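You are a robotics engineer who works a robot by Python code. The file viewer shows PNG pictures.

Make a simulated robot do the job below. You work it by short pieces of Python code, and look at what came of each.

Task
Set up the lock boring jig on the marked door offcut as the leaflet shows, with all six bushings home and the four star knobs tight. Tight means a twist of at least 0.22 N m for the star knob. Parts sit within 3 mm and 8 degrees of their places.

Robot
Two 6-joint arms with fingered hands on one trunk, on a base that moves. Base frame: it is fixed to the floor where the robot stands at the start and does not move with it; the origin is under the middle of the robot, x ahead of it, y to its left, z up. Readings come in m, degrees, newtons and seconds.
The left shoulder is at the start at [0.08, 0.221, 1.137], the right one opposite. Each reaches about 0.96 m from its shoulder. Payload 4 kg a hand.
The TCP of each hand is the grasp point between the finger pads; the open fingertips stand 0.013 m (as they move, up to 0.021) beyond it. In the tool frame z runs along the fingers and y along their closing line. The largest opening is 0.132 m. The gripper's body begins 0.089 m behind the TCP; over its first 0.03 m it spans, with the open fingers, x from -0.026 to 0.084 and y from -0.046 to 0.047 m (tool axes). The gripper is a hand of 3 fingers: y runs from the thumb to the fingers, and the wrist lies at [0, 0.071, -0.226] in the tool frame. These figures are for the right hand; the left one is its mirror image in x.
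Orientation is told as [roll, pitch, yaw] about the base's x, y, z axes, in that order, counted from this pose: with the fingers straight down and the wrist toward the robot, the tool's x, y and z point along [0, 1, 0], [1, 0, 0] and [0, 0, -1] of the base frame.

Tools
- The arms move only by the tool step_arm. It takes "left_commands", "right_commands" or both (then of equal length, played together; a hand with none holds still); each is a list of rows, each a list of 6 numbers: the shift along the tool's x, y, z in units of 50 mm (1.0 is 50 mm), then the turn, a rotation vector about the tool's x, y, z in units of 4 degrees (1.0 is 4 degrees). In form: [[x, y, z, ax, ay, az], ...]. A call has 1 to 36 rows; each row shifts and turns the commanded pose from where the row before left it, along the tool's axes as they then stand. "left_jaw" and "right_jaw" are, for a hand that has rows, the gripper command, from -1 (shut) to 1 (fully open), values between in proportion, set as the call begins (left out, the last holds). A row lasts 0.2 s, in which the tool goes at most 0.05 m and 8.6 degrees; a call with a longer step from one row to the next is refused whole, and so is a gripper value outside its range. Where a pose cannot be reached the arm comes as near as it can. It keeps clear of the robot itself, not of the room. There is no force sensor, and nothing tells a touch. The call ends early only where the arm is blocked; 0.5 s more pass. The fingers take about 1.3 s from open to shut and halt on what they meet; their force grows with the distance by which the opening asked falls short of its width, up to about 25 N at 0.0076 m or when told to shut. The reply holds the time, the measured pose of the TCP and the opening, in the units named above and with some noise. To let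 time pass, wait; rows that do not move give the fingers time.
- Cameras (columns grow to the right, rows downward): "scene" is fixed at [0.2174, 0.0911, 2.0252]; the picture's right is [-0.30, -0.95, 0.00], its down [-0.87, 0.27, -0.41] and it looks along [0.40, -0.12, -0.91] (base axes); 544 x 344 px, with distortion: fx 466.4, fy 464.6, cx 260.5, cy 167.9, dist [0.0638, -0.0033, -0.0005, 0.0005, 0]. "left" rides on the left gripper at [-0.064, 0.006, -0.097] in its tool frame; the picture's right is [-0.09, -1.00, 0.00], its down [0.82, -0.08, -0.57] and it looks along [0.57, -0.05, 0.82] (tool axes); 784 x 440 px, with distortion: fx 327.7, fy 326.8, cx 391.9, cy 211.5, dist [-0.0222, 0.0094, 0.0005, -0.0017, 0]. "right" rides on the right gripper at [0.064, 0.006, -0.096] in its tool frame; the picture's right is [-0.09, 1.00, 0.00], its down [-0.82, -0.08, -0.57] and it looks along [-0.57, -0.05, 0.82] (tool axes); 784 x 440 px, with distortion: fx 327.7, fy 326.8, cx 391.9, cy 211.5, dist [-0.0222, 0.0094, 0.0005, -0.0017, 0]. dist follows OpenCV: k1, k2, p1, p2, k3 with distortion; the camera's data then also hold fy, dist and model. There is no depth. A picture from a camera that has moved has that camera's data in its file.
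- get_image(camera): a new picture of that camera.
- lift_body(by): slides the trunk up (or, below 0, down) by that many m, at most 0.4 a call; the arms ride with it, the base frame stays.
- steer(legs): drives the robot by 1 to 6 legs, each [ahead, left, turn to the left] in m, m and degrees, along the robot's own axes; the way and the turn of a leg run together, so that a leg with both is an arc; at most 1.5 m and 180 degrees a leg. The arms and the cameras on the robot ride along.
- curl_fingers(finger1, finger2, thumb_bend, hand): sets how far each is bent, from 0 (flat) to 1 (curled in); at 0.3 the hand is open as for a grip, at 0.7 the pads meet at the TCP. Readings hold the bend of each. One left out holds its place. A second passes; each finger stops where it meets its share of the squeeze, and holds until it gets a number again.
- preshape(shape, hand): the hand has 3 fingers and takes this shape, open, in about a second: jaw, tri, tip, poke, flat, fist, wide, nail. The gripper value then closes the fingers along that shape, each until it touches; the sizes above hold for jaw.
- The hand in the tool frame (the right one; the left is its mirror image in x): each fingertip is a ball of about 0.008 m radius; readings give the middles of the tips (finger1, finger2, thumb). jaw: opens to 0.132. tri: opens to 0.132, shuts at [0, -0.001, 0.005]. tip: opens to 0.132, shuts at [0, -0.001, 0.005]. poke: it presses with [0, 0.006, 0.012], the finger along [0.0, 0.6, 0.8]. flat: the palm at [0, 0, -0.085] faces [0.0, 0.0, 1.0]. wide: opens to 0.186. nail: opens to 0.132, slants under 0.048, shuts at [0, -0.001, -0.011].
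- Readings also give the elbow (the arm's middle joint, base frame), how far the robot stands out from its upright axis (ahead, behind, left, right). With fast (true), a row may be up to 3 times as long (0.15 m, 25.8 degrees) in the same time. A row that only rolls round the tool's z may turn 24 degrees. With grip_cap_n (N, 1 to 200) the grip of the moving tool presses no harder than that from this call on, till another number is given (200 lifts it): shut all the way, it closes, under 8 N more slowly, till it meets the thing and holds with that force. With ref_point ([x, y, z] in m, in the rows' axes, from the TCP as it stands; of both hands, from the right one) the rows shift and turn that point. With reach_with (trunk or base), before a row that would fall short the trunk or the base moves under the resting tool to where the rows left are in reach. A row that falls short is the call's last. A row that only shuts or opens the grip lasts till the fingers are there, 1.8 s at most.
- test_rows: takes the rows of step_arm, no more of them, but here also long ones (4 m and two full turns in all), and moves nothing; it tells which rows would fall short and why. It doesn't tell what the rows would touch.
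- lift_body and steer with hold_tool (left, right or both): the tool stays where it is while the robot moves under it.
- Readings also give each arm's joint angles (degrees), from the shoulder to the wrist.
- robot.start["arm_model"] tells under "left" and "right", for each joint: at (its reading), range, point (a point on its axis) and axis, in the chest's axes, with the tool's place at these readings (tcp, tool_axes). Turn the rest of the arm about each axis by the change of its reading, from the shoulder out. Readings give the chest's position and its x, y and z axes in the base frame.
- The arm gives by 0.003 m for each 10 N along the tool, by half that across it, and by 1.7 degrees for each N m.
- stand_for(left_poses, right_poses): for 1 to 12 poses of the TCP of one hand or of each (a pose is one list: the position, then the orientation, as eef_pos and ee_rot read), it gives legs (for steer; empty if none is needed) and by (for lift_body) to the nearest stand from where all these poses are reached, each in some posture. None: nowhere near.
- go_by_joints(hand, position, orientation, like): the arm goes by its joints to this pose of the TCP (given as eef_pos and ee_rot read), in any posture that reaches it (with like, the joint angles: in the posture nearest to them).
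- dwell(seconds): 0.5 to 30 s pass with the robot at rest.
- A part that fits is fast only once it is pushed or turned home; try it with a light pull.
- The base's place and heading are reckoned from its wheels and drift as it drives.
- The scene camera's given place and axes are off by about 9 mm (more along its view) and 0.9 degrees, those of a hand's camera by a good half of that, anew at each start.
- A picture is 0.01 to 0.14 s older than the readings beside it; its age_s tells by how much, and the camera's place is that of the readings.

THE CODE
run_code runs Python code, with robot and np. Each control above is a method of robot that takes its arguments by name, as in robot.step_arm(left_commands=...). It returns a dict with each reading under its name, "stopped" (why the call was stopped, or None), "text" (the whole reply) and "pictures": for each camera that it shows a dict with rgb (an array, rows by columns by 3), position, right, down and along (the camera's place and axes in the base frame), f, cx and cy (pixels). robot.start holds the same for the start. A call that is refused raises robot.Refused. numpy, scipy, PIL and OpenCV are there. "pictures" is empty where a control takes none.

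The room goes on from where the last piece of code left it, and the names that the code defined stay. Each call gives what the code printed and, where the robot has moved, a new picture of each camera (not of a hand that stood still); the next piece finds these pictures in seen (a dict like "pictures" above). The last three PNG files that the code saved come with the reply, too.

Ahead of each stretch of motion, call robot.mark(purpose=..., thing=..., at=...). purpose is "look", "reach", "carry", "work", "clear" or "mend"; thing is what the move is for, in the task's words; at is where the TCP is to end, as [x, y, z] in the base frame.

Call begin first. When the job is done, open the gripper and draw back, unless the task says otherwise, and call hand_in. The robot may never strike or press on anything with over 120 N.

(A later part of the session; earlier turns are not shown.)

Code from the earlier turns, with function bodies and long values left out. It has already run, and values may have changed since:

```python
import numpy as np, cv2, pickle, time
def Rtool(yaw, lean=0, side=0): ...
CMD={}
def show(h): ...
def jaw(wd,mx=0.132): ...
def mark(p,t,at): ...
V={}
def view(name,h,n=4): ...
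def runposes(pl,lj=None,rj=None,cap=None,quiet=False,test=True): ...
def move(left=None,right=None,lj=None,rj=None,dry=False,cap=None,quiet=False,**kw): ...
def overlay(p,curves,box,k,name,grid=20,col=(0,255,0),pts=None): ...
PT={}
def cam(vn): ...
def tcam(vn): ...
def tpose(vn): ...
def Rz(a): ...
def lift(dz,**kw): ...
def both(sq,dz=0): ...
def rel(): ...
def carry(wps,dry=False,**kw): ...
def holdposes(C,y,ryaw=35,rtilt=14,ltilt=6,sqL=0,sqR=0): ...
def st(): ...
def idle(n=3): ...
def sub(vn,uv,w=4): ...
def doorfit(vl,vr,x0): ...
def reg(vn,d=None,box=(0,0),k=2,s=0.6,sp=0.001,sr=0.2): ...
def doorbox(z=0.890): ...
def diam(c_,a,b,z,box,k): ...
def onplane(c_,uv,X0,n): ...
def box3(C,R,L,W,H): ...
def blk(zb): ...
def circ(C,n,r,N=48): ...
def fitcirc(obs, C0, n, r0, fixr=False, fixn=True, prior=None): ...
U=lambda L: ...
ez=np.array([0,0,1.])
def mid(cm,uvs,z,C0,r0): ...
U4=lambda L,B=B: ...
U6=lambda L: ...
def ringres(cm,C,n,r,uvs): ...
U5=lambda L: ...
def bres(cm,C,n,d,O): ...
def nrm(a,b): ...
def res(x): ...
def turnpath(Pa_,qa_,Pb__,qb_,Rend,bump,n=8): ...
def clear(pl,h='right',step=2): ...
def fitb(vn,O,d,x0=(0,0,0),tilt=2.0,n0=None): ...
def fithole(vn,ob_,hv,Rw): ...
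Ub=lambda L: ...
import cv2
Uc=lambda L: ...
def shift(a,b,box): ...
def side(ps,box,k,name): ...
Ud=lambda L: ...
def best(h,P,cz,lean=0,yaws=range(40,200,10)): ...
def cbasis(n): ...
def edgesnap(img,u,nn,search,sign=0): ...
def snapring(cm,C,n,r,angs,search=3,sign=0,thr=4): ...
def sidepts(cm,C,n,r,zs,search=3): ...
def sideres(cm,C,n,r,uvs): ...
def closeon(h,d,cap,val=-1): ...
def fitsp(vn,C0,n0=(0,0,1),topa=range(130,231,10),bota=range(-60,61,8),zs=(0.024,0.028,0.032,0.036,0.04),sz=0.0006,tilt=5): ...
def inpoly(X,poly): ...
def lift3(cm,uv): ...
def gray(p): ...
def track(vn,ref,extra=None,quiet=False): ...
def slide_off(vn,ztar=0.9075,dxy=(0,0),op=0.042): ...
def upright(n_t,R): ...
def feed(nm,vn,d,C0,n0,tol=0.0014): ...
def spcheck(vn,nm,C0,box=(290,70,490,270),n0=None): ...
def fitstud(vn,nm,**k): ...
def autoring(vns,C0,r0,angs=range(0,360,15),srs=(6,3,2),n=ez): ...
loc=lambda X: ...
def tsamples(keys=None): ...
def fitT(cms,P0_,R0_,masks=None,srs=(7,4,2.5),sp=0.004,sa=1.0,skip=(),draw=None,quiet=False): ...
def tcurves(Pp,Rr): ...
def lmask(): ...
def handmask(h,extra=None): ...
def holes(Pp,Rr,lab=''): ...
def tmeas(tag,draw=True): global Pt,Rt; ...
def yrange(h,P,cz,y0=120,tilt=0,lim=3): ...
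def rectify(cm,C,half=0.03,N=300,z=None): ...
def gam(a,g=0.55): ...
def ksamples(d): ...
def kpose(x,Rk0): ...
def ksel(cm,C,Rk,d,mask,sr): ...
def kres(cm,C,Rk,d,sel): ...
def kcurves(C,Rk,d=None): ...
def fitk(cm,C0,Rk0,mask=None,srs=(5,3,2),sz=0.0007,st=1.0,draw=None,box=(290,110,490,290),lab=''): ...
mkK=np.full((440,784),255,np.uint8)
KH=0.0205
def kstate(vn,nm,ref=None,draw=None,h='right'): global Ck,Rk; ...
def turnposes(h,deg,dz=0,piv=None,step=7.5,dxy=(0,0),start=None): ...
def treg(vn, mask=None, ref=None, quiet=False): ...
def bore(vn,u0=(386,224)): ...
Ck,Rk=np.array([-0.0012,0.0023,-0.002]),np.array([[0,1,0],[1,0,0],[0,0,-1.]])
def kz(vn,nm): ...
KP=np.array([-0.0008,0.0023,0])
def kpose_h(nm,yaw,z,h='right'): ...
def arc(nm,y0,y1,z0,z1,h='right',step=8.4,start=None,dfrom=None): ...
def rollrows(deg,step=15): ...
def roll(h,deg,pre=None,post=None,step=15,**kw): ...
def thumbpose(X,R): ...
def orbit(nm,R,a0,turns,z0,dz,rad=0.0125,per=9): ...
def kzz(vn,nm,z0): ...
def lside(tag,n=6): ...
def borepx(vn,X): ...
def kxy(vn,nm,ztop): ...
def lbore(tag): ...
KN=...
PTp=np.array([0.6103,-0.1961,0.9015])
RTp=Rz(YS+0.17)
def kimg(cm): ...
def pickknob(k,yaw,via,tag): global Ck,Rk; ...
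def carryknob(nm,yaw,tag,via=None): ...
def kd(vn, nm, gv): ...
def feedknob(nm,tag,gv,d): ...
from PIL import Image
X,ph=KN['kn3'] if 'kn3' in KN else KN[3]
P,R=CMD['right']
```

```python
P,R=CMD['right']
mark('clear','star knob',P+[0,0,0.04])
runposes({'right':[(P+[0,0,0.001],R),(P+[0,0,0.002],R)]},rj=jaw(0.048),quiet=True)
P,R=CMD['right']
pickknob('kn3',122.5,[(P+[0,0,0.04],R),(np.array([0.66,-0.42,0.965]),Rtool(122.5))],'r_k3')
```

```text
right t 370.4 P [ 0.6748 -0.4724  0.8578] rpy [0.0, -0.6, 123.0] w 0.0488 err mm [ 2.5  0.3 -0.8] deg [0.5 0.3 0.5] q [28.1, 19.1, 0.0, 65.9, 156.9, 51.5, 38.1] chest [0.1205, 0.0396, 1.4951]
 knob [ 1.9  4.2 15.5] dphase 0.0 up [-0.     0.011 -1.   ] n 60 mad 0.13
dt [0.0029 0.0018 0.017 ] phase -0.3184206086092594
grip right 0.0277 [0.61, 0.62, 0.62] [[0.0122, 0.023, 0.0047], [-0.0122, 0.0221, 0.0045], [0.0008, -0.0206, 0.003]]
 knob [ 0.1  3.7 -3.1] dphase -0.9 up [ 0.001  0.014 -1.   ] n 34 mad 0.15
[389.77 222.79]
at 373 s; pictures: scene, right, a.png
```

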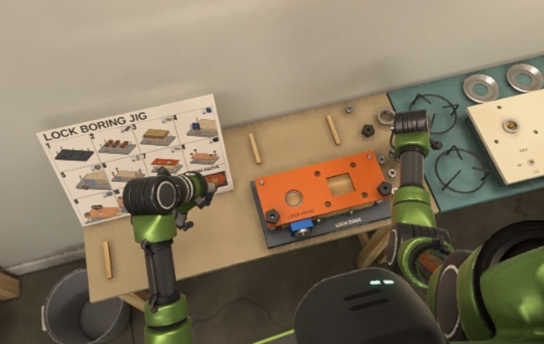

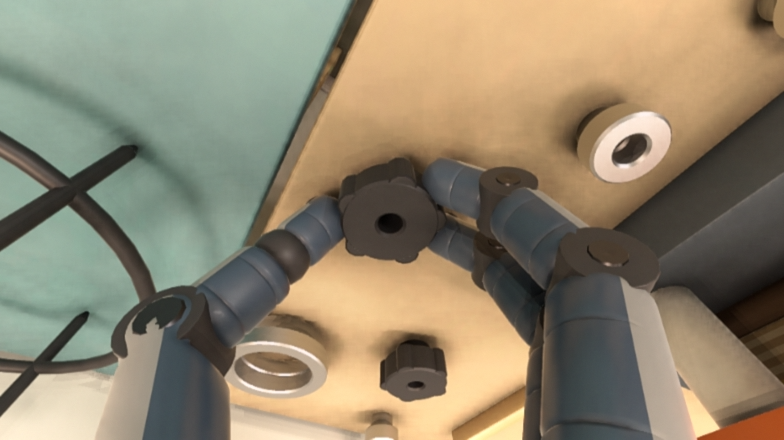

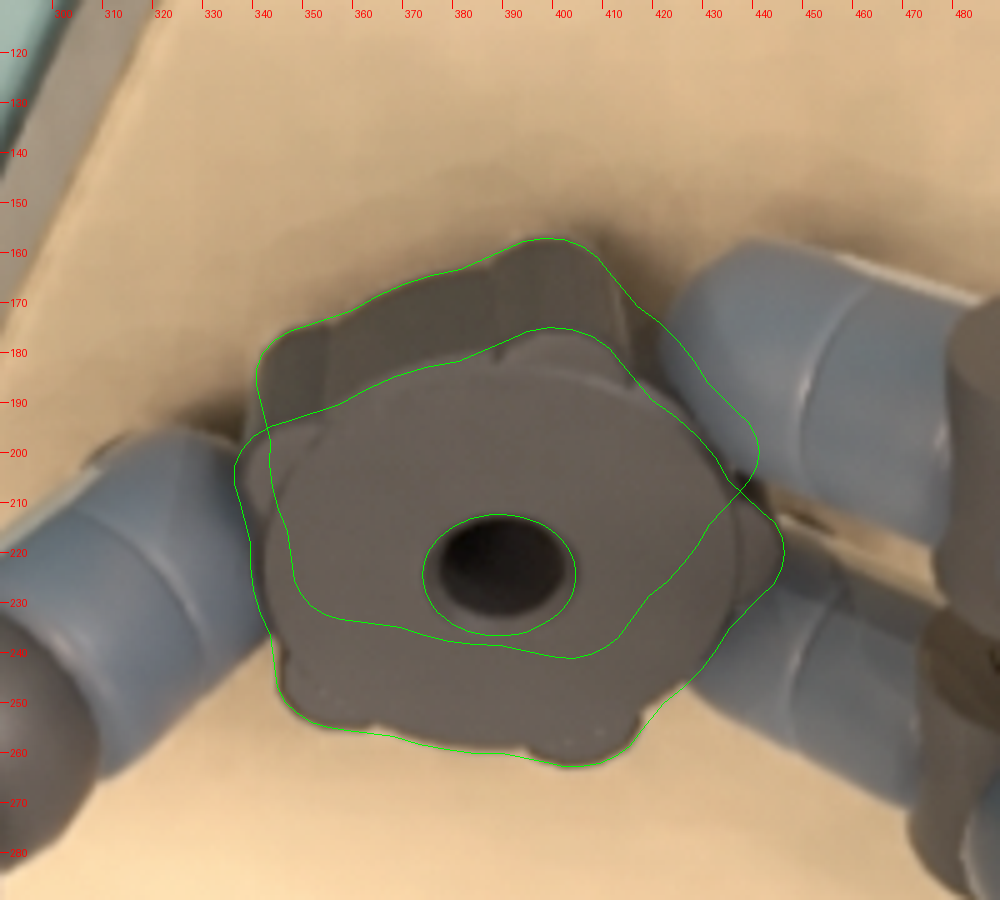

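```python
print(yrange('right',PT['stBL']*[1,1,0]+[0,0,0.93],1.495,y0=130))
carryknob('BL',165,'r_k3h')
treg('r_k3h');d=kd('r_k3h','BL','r_k3g')
```

```text
[(85, [-23, 22, 73, 142, 112, 109]), (172, [-20, 7, 94, 161, 66, 30])]
right rows 17 margin,step,q (np.float64(-10.8), np.float64(10.8), array([-20.2,   8.5,   0. ,  93.1, 156.6,  68.9,  37.2]))
right hand would fall short: row 4, 5 (row 4: joint 4 at its end (1 is at the shoulder); short by 0.035 m and 8.0 degrees; another posture of the arm reaches the last pose; with reach_with the robot looks for a place from which the rows are in reach)
right fingertips at the last pose, as now bent (base frame): [[0.648, -0.056, 0.932], [0.655, -0.033, 0.932], [0.693, -0.055, 0.934]]
Traceback (most recent call last):
  File "code208", line 3, in <module>
    carryknob('BL',165,'r_k3h')
    ~~~~~~~~~^^^^^^^^^^^^^^^^^^
  File "code201", line 6, in carryknob
    mark('carry','star knob',Pq);move(right=wp,blend=0.025);view(tag,'right',3)
                                 ~~~~^^^^^^^^^^^^^^^^^^^^^^
  File "code23", line 30, in move
    return runposes(pl,lj,rj,cap,quiet)
  File "code23", line 8, in runposes
    if 'fall short' in t: print(t); raise Exception('would fall short')
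                                    ^^^^^^^^^^^^^^^^^^^^^^^^^^^^^^^^^^^
Exception: would fall short
at 373 s; pictures: scene
```

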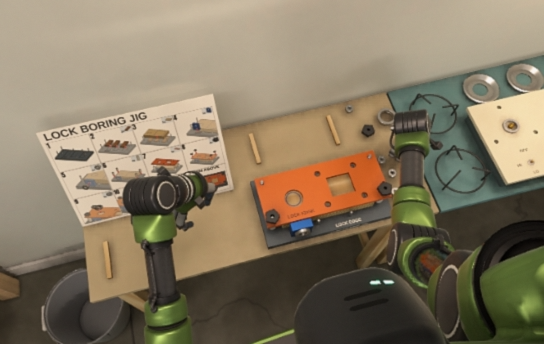

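```python
def carryknob2(nm,yaw,tag,dry=False,via=None,y1=None):
    P,R=CMD['right'];ob_t=Ck+[0,0,KH];Rq=Rtool(yaw);Pq=PT['st'+nm]+[0,0,0.0055]-Rq@ob_t
    u_=(P-Pq)*[1,1,0];u_/=np.linalg.norm(u_)
    wp=[(P+[0,0,0.02],R,0.02),(P+[0,0.005,0.118],R if y1 is None else Rtool(y1))]+(via or [])+[(Pq+0.012*u_+[0,0,0.018],Rq),(Pq,Rq,0.008)]
    if dry: move(right=wp,blend=0.025,dry=True);return
    mark('carry','star knob',Pq);move(right=wp,blend=0.025);view(tag,'right',3)
carryknob2('BL',165,'r_k3h',dry=True)
carryknob2('BL',165,'r_k3h',dry=True,via=[(np.array([0.672,-0.33,0.96]),Rtool(125))])
```

```text
right rows 17 margin,step,q (np.float64(4.0), np.float64(7.0), array([-20.2,   8.5,   0. ,  93.1, 156.6,  68.9,  37.2]))
every row is in reach
right fingertips at the last pose, as now bent (base frame): [[0.648, -0.056, 0.932], [0.655, -0.033, 0.932], [0.693, -0.055, 0.933]]
right rows 17 margin,step,q (np.float64(4.9), np.float64(6.9), array([-20.2,   8.5,   0. ,  93.1, 156.6,  68.9,  37.2]))
every row is in reach
right fingertips at the last pose, as now bent (base frame): [[0.648, -0.056, 0.932], [0.655, -0.033, 0.932], [0.693, -0.055, 0.934]]
at 373 s; pictures: scene
```

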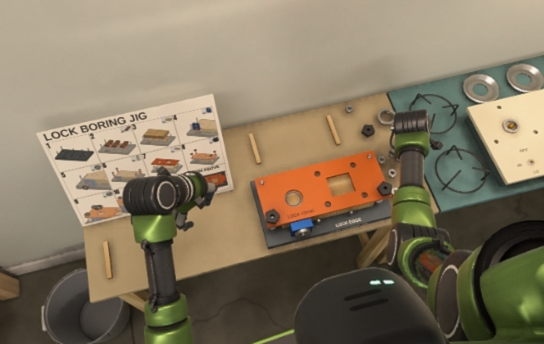

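```python
carryknob2('BL',165,'r_k3h')
treg('r_k3h');d=kd('r_k3h','BL','r_k3g')
```

```text
right t 377.6 P [ 0.6738 -0.0506  0.9362] rpy [-0.2, -0.6, 165.6] w 0.0273 err mm [-0.7 -0.4  0.4] deg [0.3 0.5 0.6] q [-19.9, 8.1, 0.0, 94.0, 157.6, 69.3, 36.1] chest [0.1195, 0.0395, 1.4958]
fitT shift [0.9 0.5 0.5] [ 0.01  0.02 -0.02] n [14] mad 0.09
   vs cmd [-0.1  0.6  0.7] [0.42 0.59 0.55]
   stud-hub [-0.4  0.2 -6.2] bore drift px [-2.9 -1.5] vs cmd [-0.1  0.6  0.7]
at 378 s; pictures: scene, right
```

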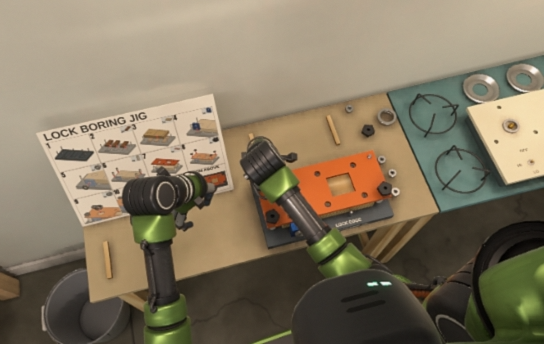

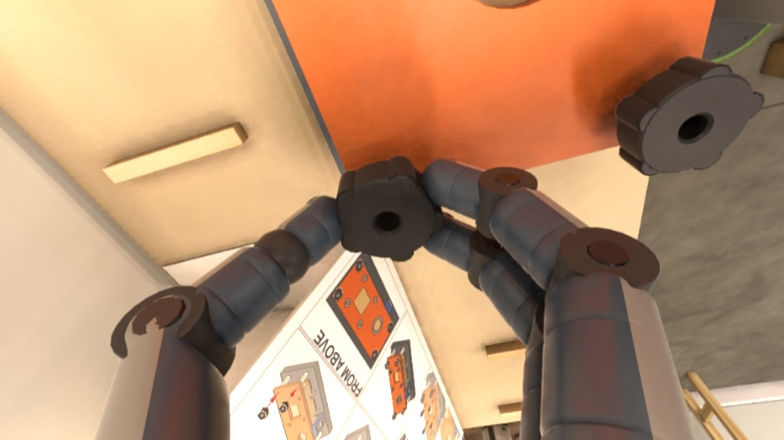

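```python
Ck2,Rk2=fitk(tcam('r_k3h'),Ck,Rk,mkK,draw='a.png')
view('l_k3h','left',3)
Image.fromarray(np.asarray(V['l_k3h']['rgb'])).save('b.png')
```

```text
 knob [ 0.9  2.9 -2.6] dphase -3.5 up [-0.005  0.014 -1.   ] n 34 mad 0.13
at 378 s; pictures: a.png, b.png
```

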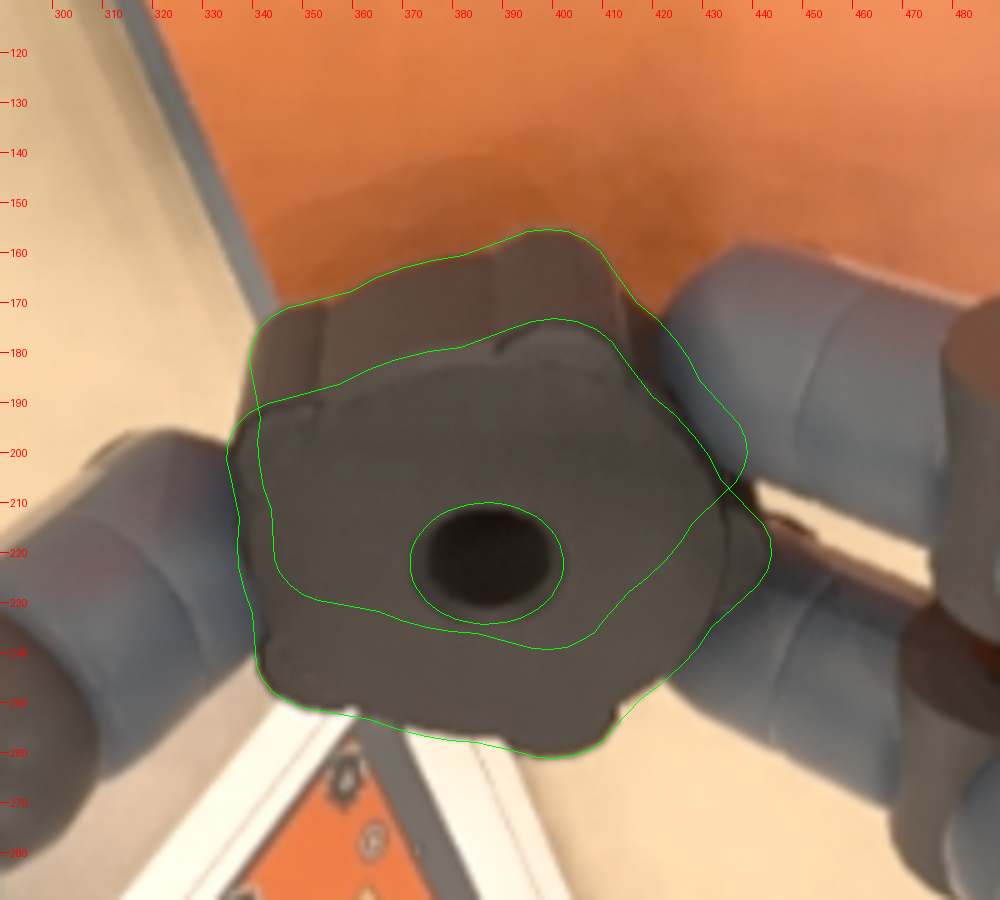

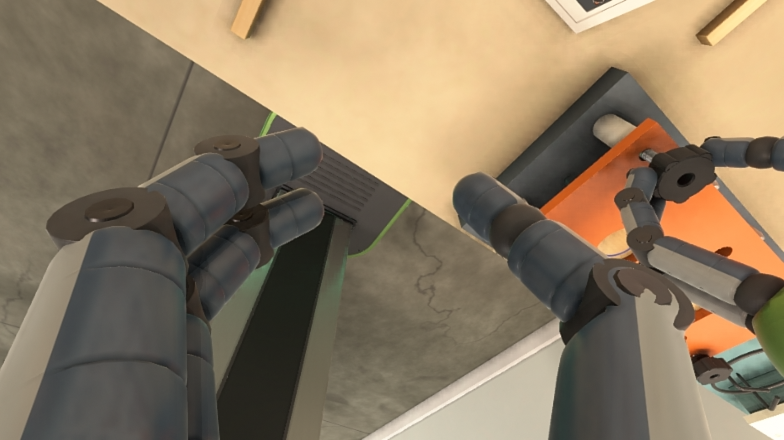

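```python
Ck,Rk=Ck2,Rk2
Tp,TR=tpose('r_k3h')
fitT([tcam('r_k3h')],TR.T@(PTp-Tp),TR.T@RTp,[handmask('right')],srs=(3,2),sp=0.001,sa=0.2,draw='a.png')
d=kd('r_k3h','BL','r_k3h')
mkL=np.zeros((440,784),bool);mkL[:,540:]=True
q=np.zeros((440,784),np.uint8);cv2.fillPoly(q,[np.array([[450,165],[520,185],[560,215],[620,255],[625,160],[660,140],[784,125],[784,180],[720,185],[680,225],[784,270],[784,340],[700,340],[700,440],[450,440]])],1);mkL&=q==0
treg('l_k3h',mask=mkL)
cm=cam('l_k3h');X=PT['stBL'];Cw=Tp+TR@Ck;Rw=TR@Rk
cv=[circ(X,ez,0.004),circ(X-[0,0,0.011],ez,0.004),circ(Cw,ez,0.0168),circ(Cw,ez,0.004),circ(Cw-[0,0,KH],ez,0.004)]+tcurves(PTp,RTp)
qq=dict(cm);qq['rgb']=gam(cm['rgb'],0.7);overlay(qq,cv,(610,110,740,220),8,'b.png',10)
```

```text
fitT shift [0. 0. 0.] [ 0.   -0.01  0.01] n [14] mad 0.03
   stud-hub [-0.3  0.2 -5.8] bore drift px [0. 0.] vs cmd [-0.1  0.6  0.7]
fitT shift [ 0.7  0.3 -0. ] [ 0.27 -0.02  0.02] n [29] mad 0.09
   vs cmd [2.4 1.2 1.8] [-0.08  0.24 -0.2 ]
at 378 s; pictures: a.png, b.png
```

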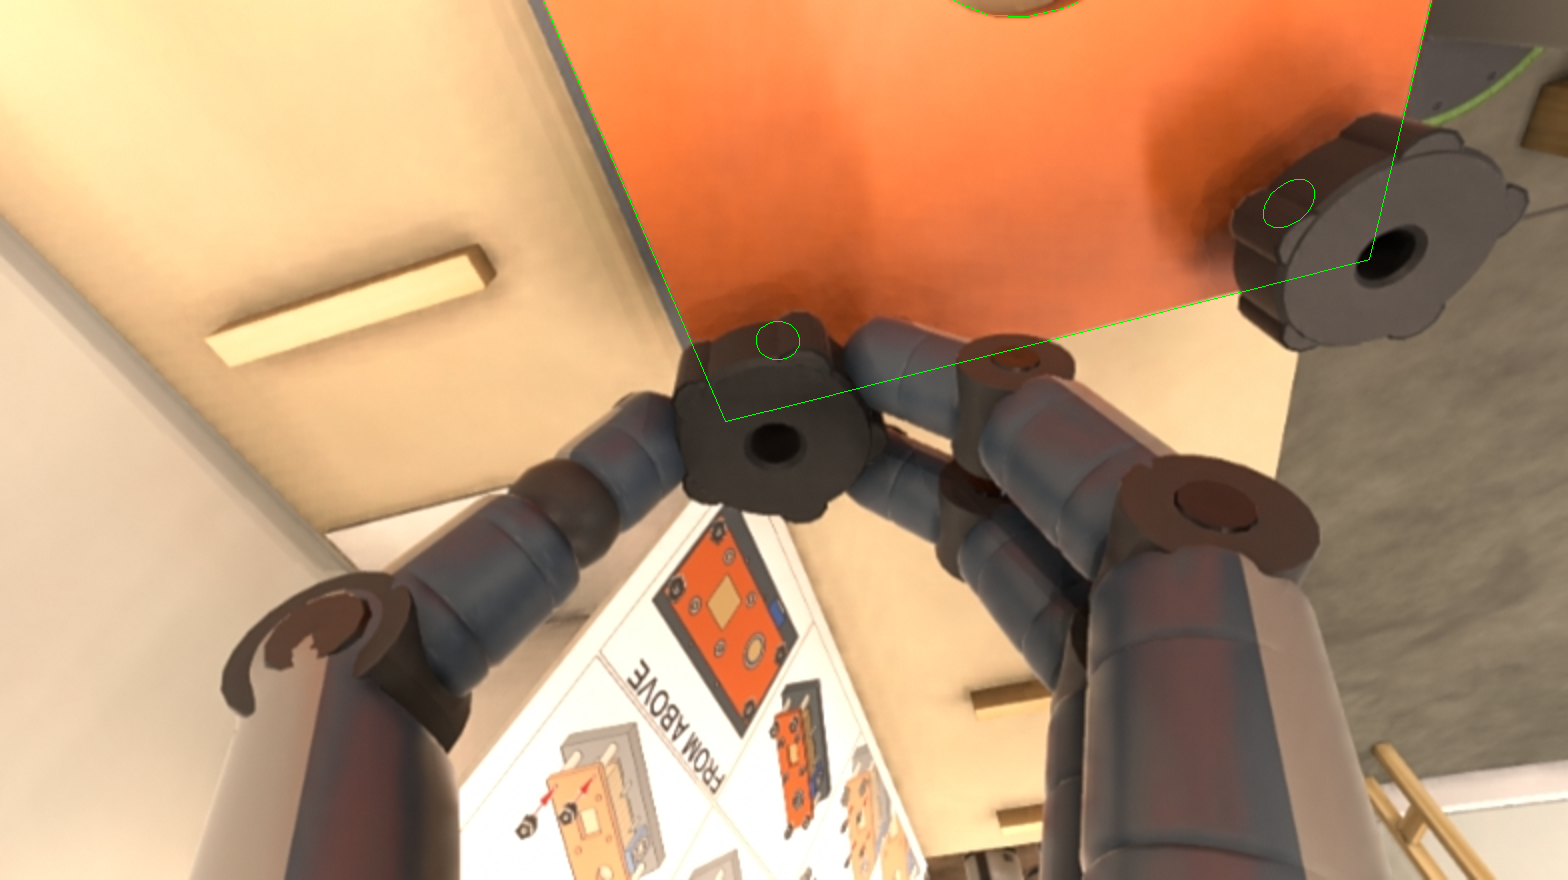

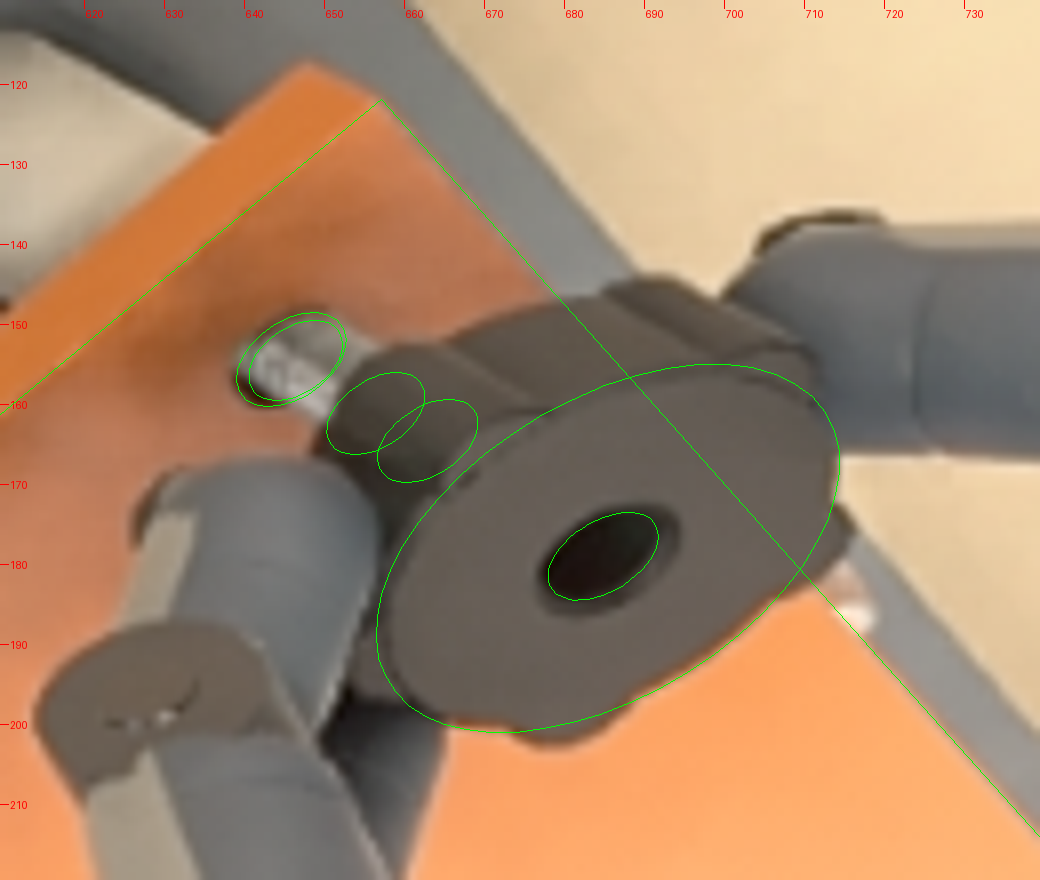

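```python
d=d+[0,0.0003,-0.0003]
mark('carry','star knob',CMD['right'][0]+d+[0,0,-0.0033])
d2=feedknob('BL','r_k3','r_k3h',d)
show('right')
```

```text
track r_k3i 99 mad px 0.09 moved [ 0.6  0.7 -4. ] cmd [-0.2  0.4 -3.6] rot [-0.05  0.12  0.04]
   stud-hub [-0.8 -0.5 -1.8] bore drift px [0. 0.] vs cmd [0.7 0.9 0.2]
   stud-hub [-0.   0.2  3.3] bore drift px [-2.1 -0.4] vs cmd [-0.1  1.   0.3]
right t 380.7 P [ 0.6725 -0.0504  0.9287] rpy [-0.3, -0.3, 156.5] w 0.0272 err mm [-1.1  0.2  1.5] deg [0.4 0.2 0.5] q [-21.1, 8.7, 0.0, 91.8, 152.0, 71.9, 46.6] chest [0.1199, 0.0396, 1.4958]
at 381 s; pictures: scene, right
```

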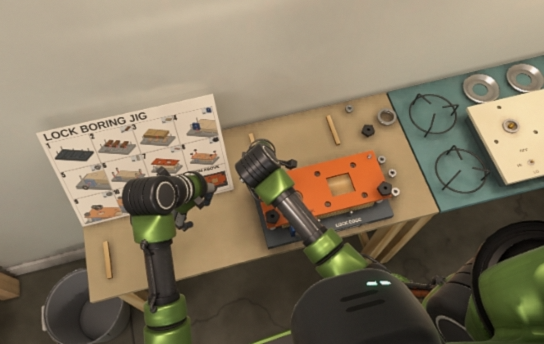

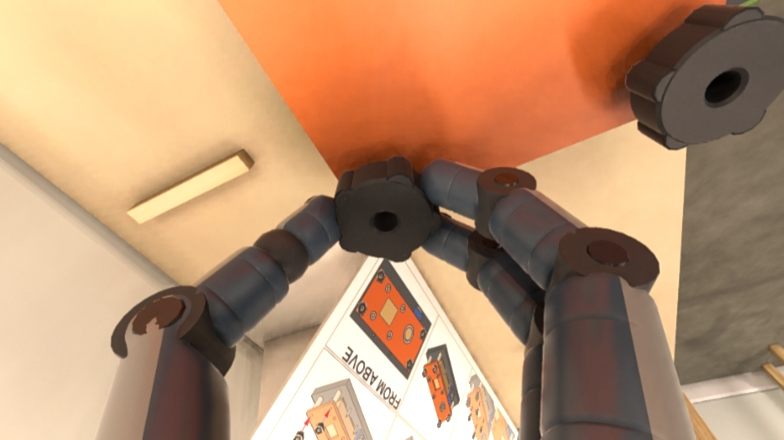

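```python
mark('work','star knob',CMD['right'][0]-[0,0,0.0038])
r=roll('right',-46,pre=[0,0,0.076,0,0,0],step=12)
show('right')
view('r_k3k','right',2);treg('r_k3k',ref='r_k3j');kd('r_k3k','BL','r_k3h');kzz('r_k3k','BL',0.927)
```

```text
right t 382.6 P [ 0.6727 -0.0516  0.9246] rpy [-0.1, -0.3, 110.5] w 0.0272 err mm [ 0.8 -0.2  1.2] deg [0.3 0.  0.5] q [-23.6, 16.6, 0.0, 80.8, 139.9, 97.4, 87.8] chest [0.1221, 0.0397, 1.4939]
fitT shift [-0.9 -0.9  0.4] [-0.27  0.33  0.04] n [20] mad 0.12
   vs cmd [0.6 0.8 2. ] [ 0.33 -0.28  0.52]
   stud-hub [-0.7  0.   5.4] bore drift px [-4.4  1.2] vs cmd [0.6 0.8 2. ]
r_k3k bore z 0.9279 side mm -0.2
at 383 s; pictures: scene, right
```

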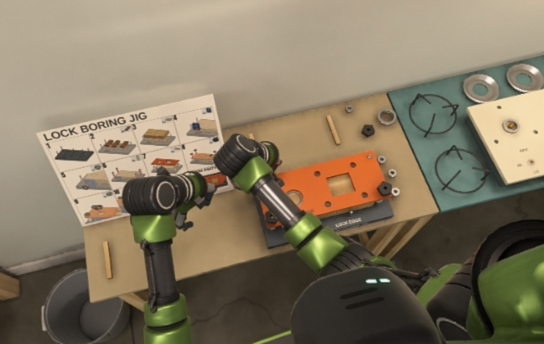

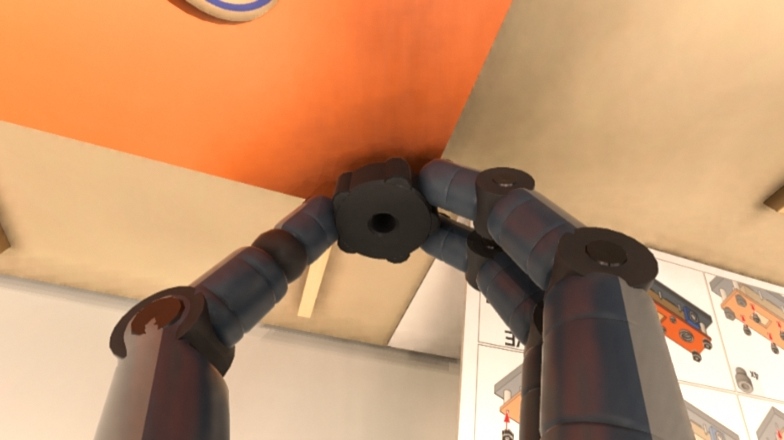

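```python
X,ph=KN['kn4']
for cz in (1.495,1.48,1.465,1.45):
    print(cz,[yrange('right',X+[0,0,z],cz,y0=85) for z in (-0.002,0.12)], yrange('right',PT['stBR']*[1,1,0]+[0,0,0.93],cz,y0=100))
```

```text
1.495 [None, [(31, [17, 56, 18, 151, 102, 133]), (133, [18, 26, 72, 160, 64, 32])]] [(52, [12, 20, 76, 142, 111, 106]), (136, [16, 6, 95, 161, 66, 30])]
1.48 [[(85, [15, 47, 16, 135, 64, 101]), (139, [19, 28, 51, 159, 43, 32])], [(22, [17, 59, 14, 155, 105, 141]), (133, [18, 26, 75, 160, 66, 31])]] [(55, [12, 20, 79, 140, 111, 102]), (136, [16, 6, 97, 161, 68, 29])]
1.465 [[(79, [15, 46, 22, 137, 71, 102]), (139, [19, 27, 55, 160, 46, 31])], [(25, [17, 53, 30, 152, 112, 134]), (133, [18, 26, 77, 161, 68, 30])]] [(58, [12, 19, 82, 139, 112, 98]), (133, [16, 7, 99, 159, 72, 32])]
1.45 [[(70, [15, 48, 20, 139, 77, 108]), (136, [19, 27, 58, 159, 50, 34])], [(40, [16, 47, 44, 145, 111, 117]), (133, [18, 27, 79, 161, 70, 29])]] [(61, [12, 19, 85, 138, 112, 94]), (133, [16, 7, 101, 160, 74, 31])]
at 383 s; pictures: none, as the robot has not moved
```

```python
P,R=CMD['right']
mark('clear','star knob',P+[0,0,0.04])
runposes({'right':[(P+[0,0,0.001],R),(P+[0,0,0.002],R)]},rj=jaw(0.048),quiet=True)
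P,R=CMD['right'];Rg=Rtool(84.8);Pg=X-Rg@KP+[0,0,-0.0015]
mark('reach','star knob',Pg)
move(right=[(P+[0,0,0.04],R),(Pg+[-0.005,0.02,0.115],Rg),(Pg+[0,0,0.056],Rg,0.02)],blend=0.025)
lift(-0.035)
pickknob('kn4',84.8,None,'r_k4')
```

```text
right t 388.1 P [ 0.7608 -0.4075  0.8956] rpy [0.2, -0.2, 85.5] w 0.048 err mm [ 1.   1.1 -1. ] deg [0.2 0.2 0.7] q [15.3, 37.4, 0.0, 42.5, 139.4, 75.4, 88.2] chest [0.1225, 0.0384, 1.4946]
left t 389.2 P [0.6008 0.1295 0.9907] rpy [0.1, 0.2, 117.7] w 0.0459 err mm [ 0.8 -0.5  0.9] deg [-0.2 -0.  -0.3] q [-10.2, 2.6, 0.0, 115.7, 30.7, -90.6, 136.0] chest [0.121, 0.0389, 1.4614]
right t 389.2 P [ 0.7609 -0.4068  0.8605] rpy [0.2, -0.2, 85.5] w 0.048 err mm [ 1.1  1.8 -2.9] deg [0.2 0.2 0.7] q [15.3, 37.6, 0.0, 42.0, 139.4, 75.2, 88.4] chest [0.121, 0.0389, 1.4614]
 knob [ 0.7  0.1 18.5] dphase 0.2 up [ 0.003  0.002 -1.   ] n 60 mad 0.13
dt [ 0.0017 -0.0023  0.02  ] phase -0.4212372276087216
grip right 0.0265 [0.62, 0.62, 0.62] [[0.013, 0.0212, 0.0049], [-0.0117, 0.0209, 0.0047], [-0.0003, -0.022, 0.0038]]
 knob [-1.1  2.5 -2.2] dphase 0.9 up [ 0.     0.005 -1.   ] n 35 mad 0.15
[386.37 225.05]
at 392 s; pictures: scene, right, left, a.png
```

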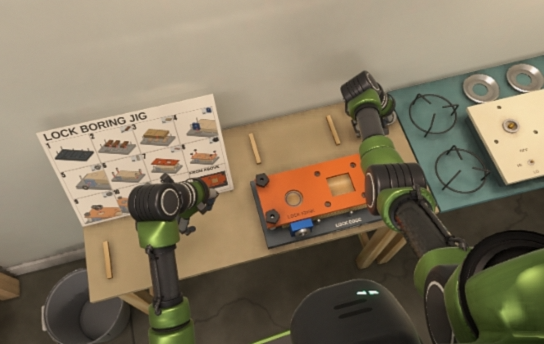

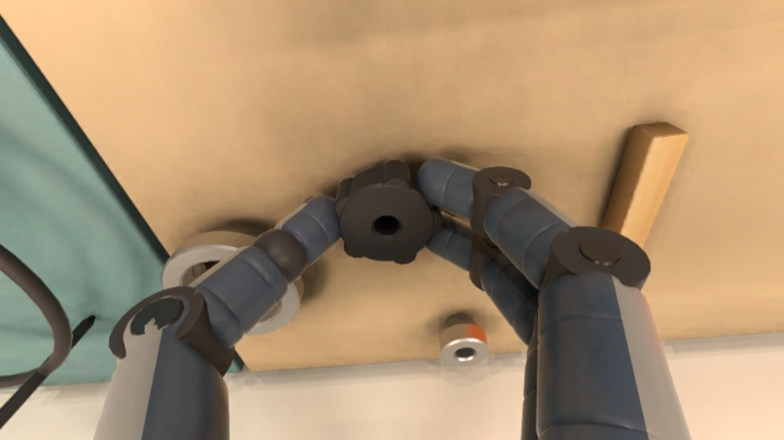

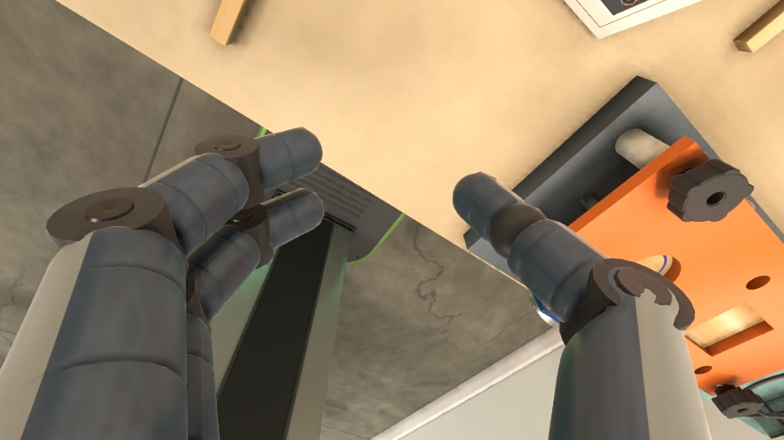

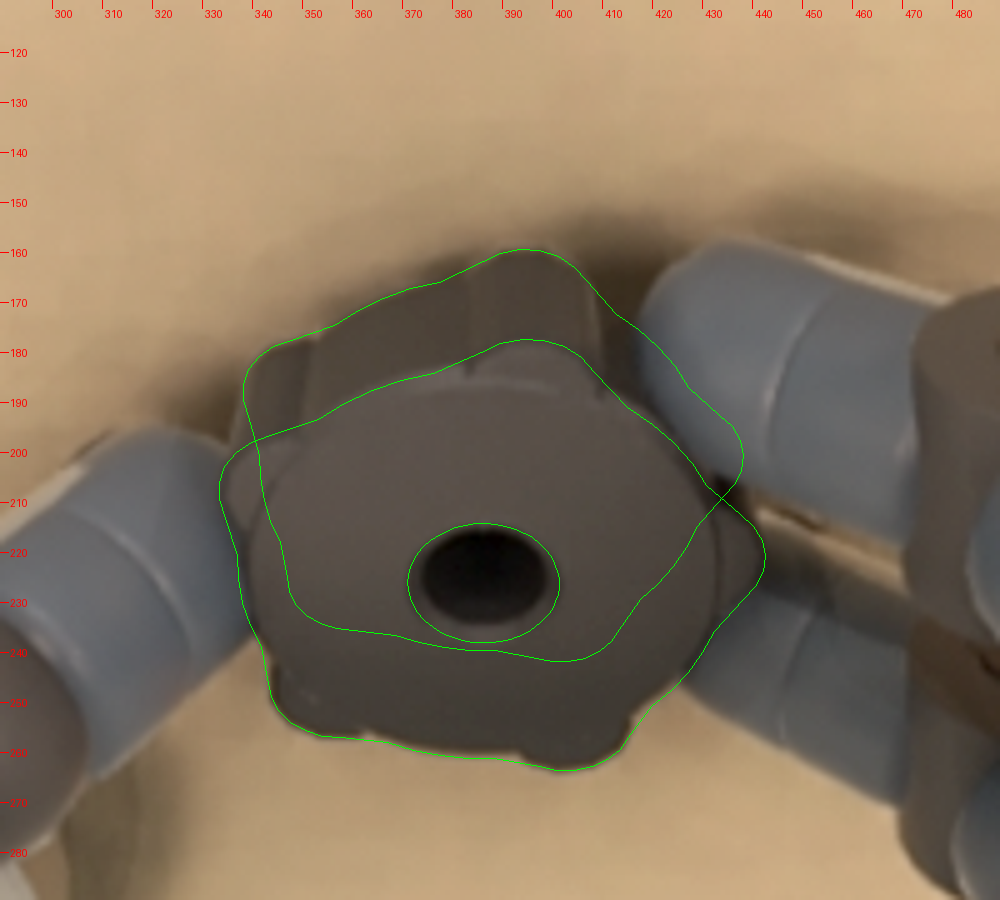

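```python
for cz in (1.535,1.545,1.555):
    print(cz,yrange('right',PT['stBR']*[1,1,0]+[0,0,0.924],cz,y0=100,lim=2),yrange('left',PT['stBL']*[1,1,0]+[0,0,0.924],cz,y0=100,lim=2))
mark('carry','star knob',PT['stBR']+[0,0,0.024])
lift(0.084)
P,R=CMD['right'];ob_t=Ck+[0,0,KH];Rq=Rtool(135);Pq=PT['stBR']+[0,0,0.0055]-Rq@ob_t
u_=(P-Pq)*[1,1,0];u_/=np.linalg.norm(u_)
wpR=[(P+[-0.01,0.005,0.03],Rtool(92)),(Pq+0.012*u_+[0,0,0.018],Rq),(Pq,Rq,0.008)]
Rl=Rtool(136);Pl=PT['stBL']*[1,1,0]+[0,0,0.950]
wpL=[(Pl+[-0.005,0.015,0.035],Rl),(Pl,Rl,0.012)]
move(right=wpR,left=wpL,blend=0.025,dry=True)
```

```text
1.535 [(34, [14, 24, 62, 149, 112, 127]), (139, [17, 6, 88, 162, 58, 29])] [(22, [-28, 49, 18, 30, -95, 45]), (139, [-32, 18, 71, 8, -50, 168])]
1.545 [(28, [14, 26, 58, 152, 113, 133]), (139, [17, 6, 86, 161, 56, 30])] [(28, [-27, 48, 17, 32, -91, 48]), (139, [-32, 18, 69, 8, -48, 168])]
1.555 [(22, [15, 28, 53, 155, 113, 140]), (139, [17, 6, 84, 161, 54, 31])] [(34, [-27, 48, 15, 34, -87, 52]), (139, [-32, 19, 67, 8, -46, 168])]
left t 393.7 P [0.6026 0.1293 1.0741] rpy [0.2, 0.2, 117.7] w 0.0459 err mm [ 2.6 -0.7  1. ] deg [-0.3  0.1 -0.3] q [-10.3, 2.6, 0.0, 115.6, 30.6, -90.5, 136.0] chest [0.1226, 0.039, 1.5446]
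right t 393.7 P [ 0.7601 -0.4096  0.9242] rpy [0.2, -0.2, 85.1] w 0.0265 err mm [ 2.3  1.1 -2.5] deg [0.2 0.2 0.7] q [15.5, 39.6, 0.0, 35.0, 138.4, 71.6, 92.1] chest [0.1226, 0.039, 1.5446]
left rows 11 margin,step,q (np.float64(7.4), np.float64(6.3), array([-31.7,  17.8,   0. ,  74.6,   9.9, -53.4, 164.6]))
right rows 11 margin,step,q (np.float64(4.6), np.float64(9.8), array([ 16.4,   6.2,   0. ,  87.9, 159. ,  59.5,  33.7]))
every row is in reach
left fingertips at the last pose, as now bent (base frame): [[0.657, -0.019, 0.946], [0.641, -0.037, 0.946], [0.694, -0.072, 0.947]]
right fingertips at the last pose, as now bent (base frame): [[0.632, -0.345, 0.93], [0.648, -0.327, 0.93], [0.671, -0.366, 0.931]]
at 394 s; pictures: scene, right, left
```

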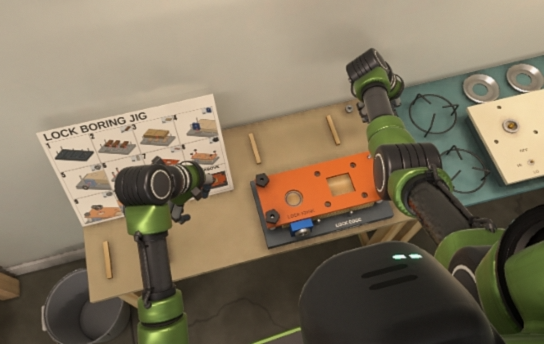

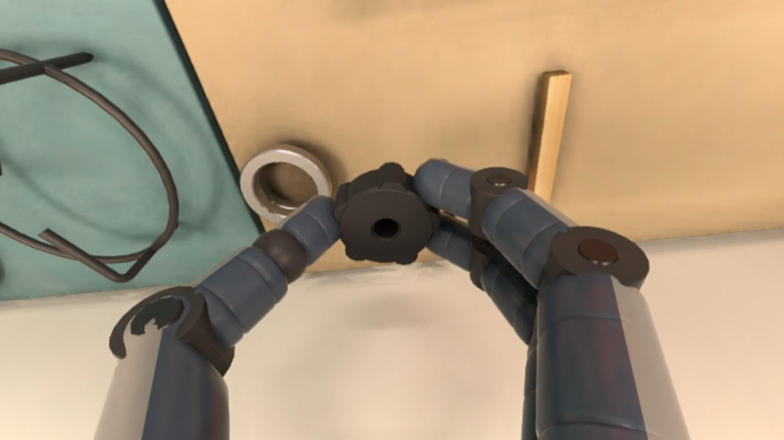

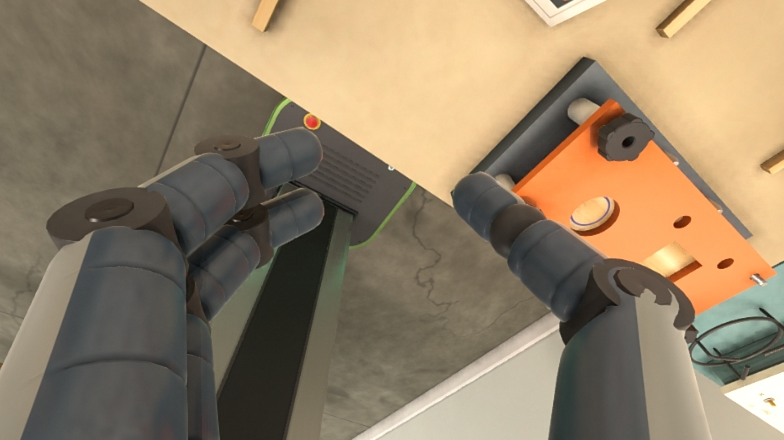

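```python
view('r_k4l','right',3)
Ck3,Rk3=fitk(tcam('r_k4l'),Ck,Rk,mkK,srs=(9,6,4,2),sz=0.0015,st=10,draw='a.png');print(bore('r_k4l'))
```

```text
knob [-2.4  2.1 -1.7] dphase 3.5 up [-0.001  0.018 -1.   ] n 36 mad 0.13
[385.36 227.9 ]
at 394 s; pictures: a.png
```

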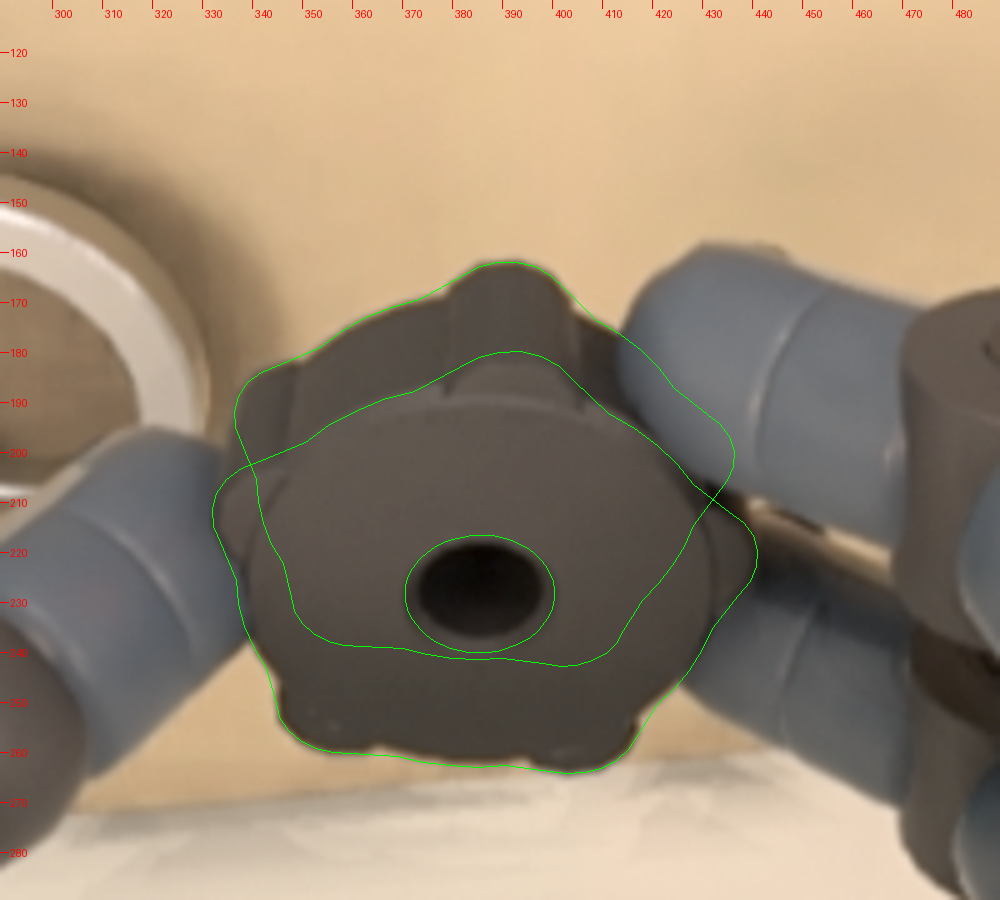

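```python
Ck,Rk=Ck3,Rk3
P,R=CMD['right'];ob_t=Ck+[0,0,KH];Rq=Rtool(135);Pq=PT['stBR']+[0,0,0.0055]-Rq@ob_t
wpR=[(P+[-0.01,0.005,0.03],Rtool(92)),(Pq+0.012*u_+[0,0,0.018],Rq),(Pq,Rq,0.008)]
mark('carry','star knob',Pq)
move(right=wpR,left=wpL,blend=0.025,lj=jaw(0.048))
view('r_k4h','right',3);view('l_bl0','left',3)
Ck,Rk=fitk(tcam('r_k4h'),Ck,Rk,mkK,draw='a.png')
treg('r_k4h');d=kd('r_k4h','BR','r_k4h')
```

```text
left t 397.2 P [ 0.6719 -0.0489  0.952 ] rpy [0.1, 0.2, 135.7] w 0.0476 err mm [1.  0.4 2. ] deg [-0.2 -0.1 -0.3] q [-31.6, 17.8, 0.0, 75.1, 10.2, -53.9, 164.2] chest [0.1207, 0.0393, 1.5445]
right t 397.2 P [ 0.6531 -0.3513  0.9361] rpy [0.1, -0.6, 135.5] w 0.0265 err mm [ 0.2  0.8 -1. ] deg [0.4 0.5 0.5] q [16.6, 6.2, 0.0, 88.1, 159.8, 59.8, 32.6] chest [0.1207, 0.0393, 1.5445]
 knob [-2.4  2.1 -1.9] dphase 0.0 up [-0.003  0.019 -1.   ] n 36 mad 0.11
fitT shift [0.8 0.5 0.2] [ 0.01 -0.11  0.03] n [81] mad 0.19
   vs cmd [ 1.3  1.3 -1.1] [0.3  0.59 0.47]
   stud-hub [-1.  -1.4 -4.6] bore drift px [0. 0.] vs cmd [ 1.3  1.3 -1.1]
at 397 s; pictures: scene, right, left, a.png
```

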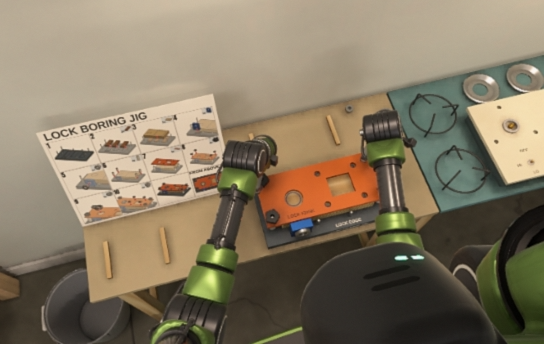

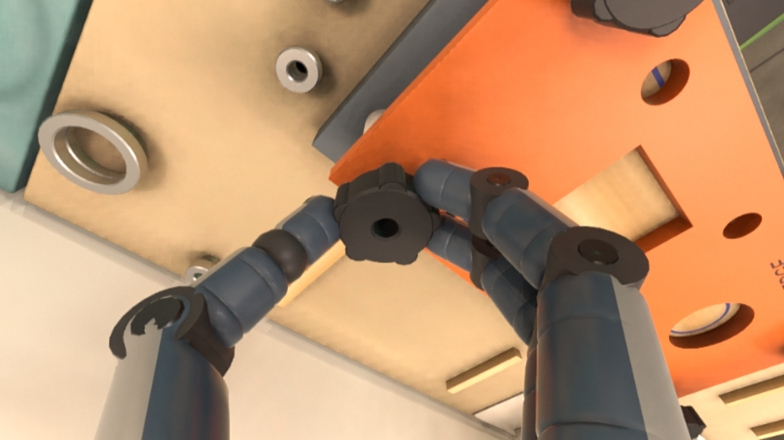

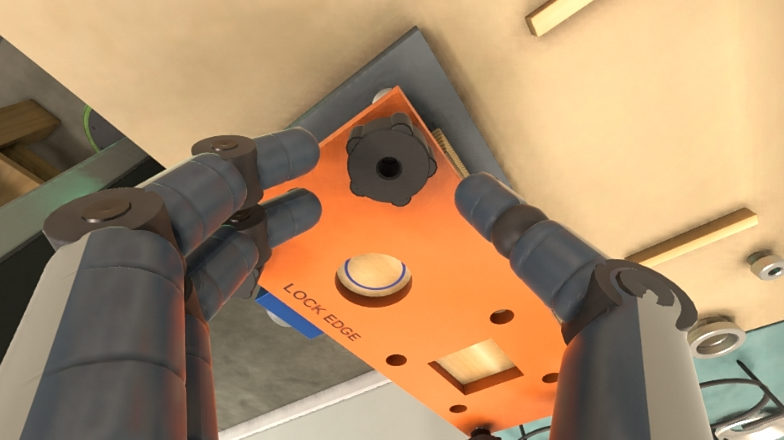

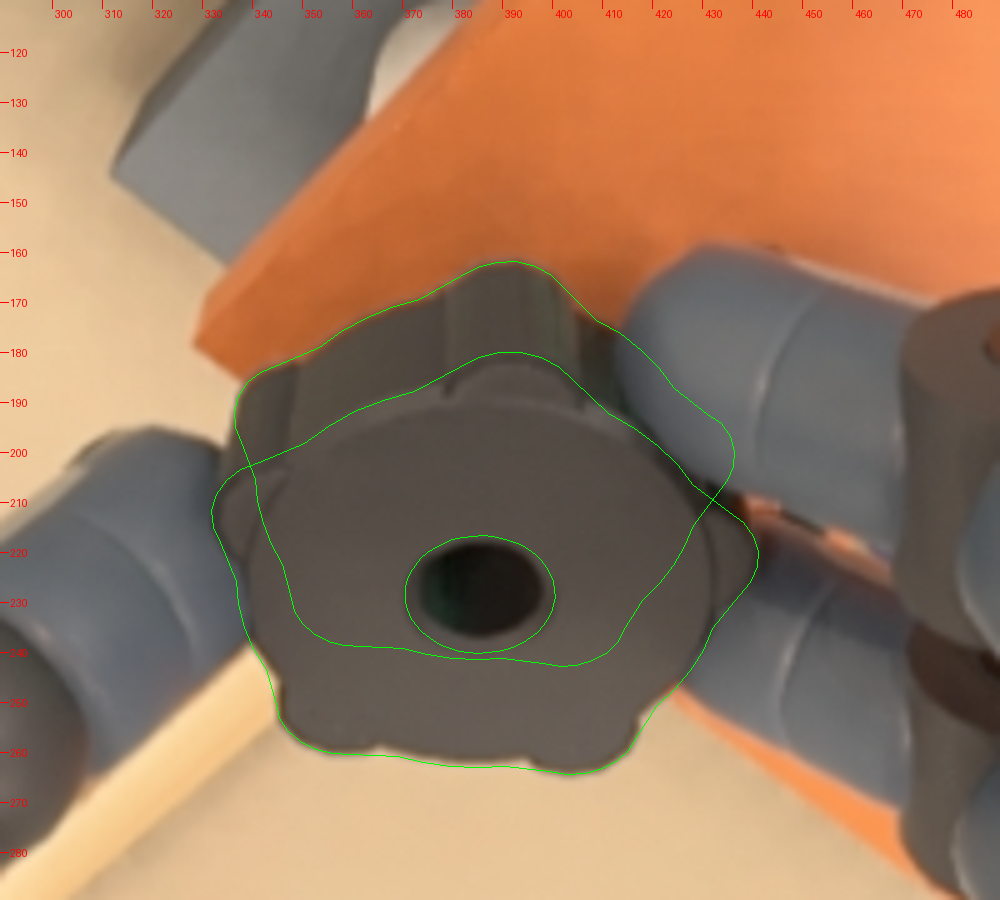

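```python
mark('carry','star knob',CMD['right'][0]+d+[0,0,-0.0033])
d2=feedknob('BR','r_k4','r_k4h',d)
show('right')
```

```text
track r_k4i 93 mad px 0.09 moved [-0.7 -0.9 -1.3] cmd [-0.9 -1.2 -2.1] rot [ 0.02 -0.02  0.01]
   stud-hub [-0.4 -0.5 -3.3] bore drift px [-0.  0.] vs cmd [ 1.5  1.6 -0.3]
   stud-hub [-0.5  0.2  3.4] bore drift px [-0.4  0.2] vs cmd [ 1.8  1.4 -0.5]
right t 399.5 P [ 0.6512 -0.3524  0.9278] rpy [0.3, -0.3, 126.4] w 0.0265 err mm [ 0.   1.2 -0.6] deg [0.1 0.4 0.4] q [15.5, 7.0, 0.0, 85.7, 153.4, 62.2, 44.1] chest [0.1211, 0.0396, 1.5445]
at 400 s; pictures: scene, right
```

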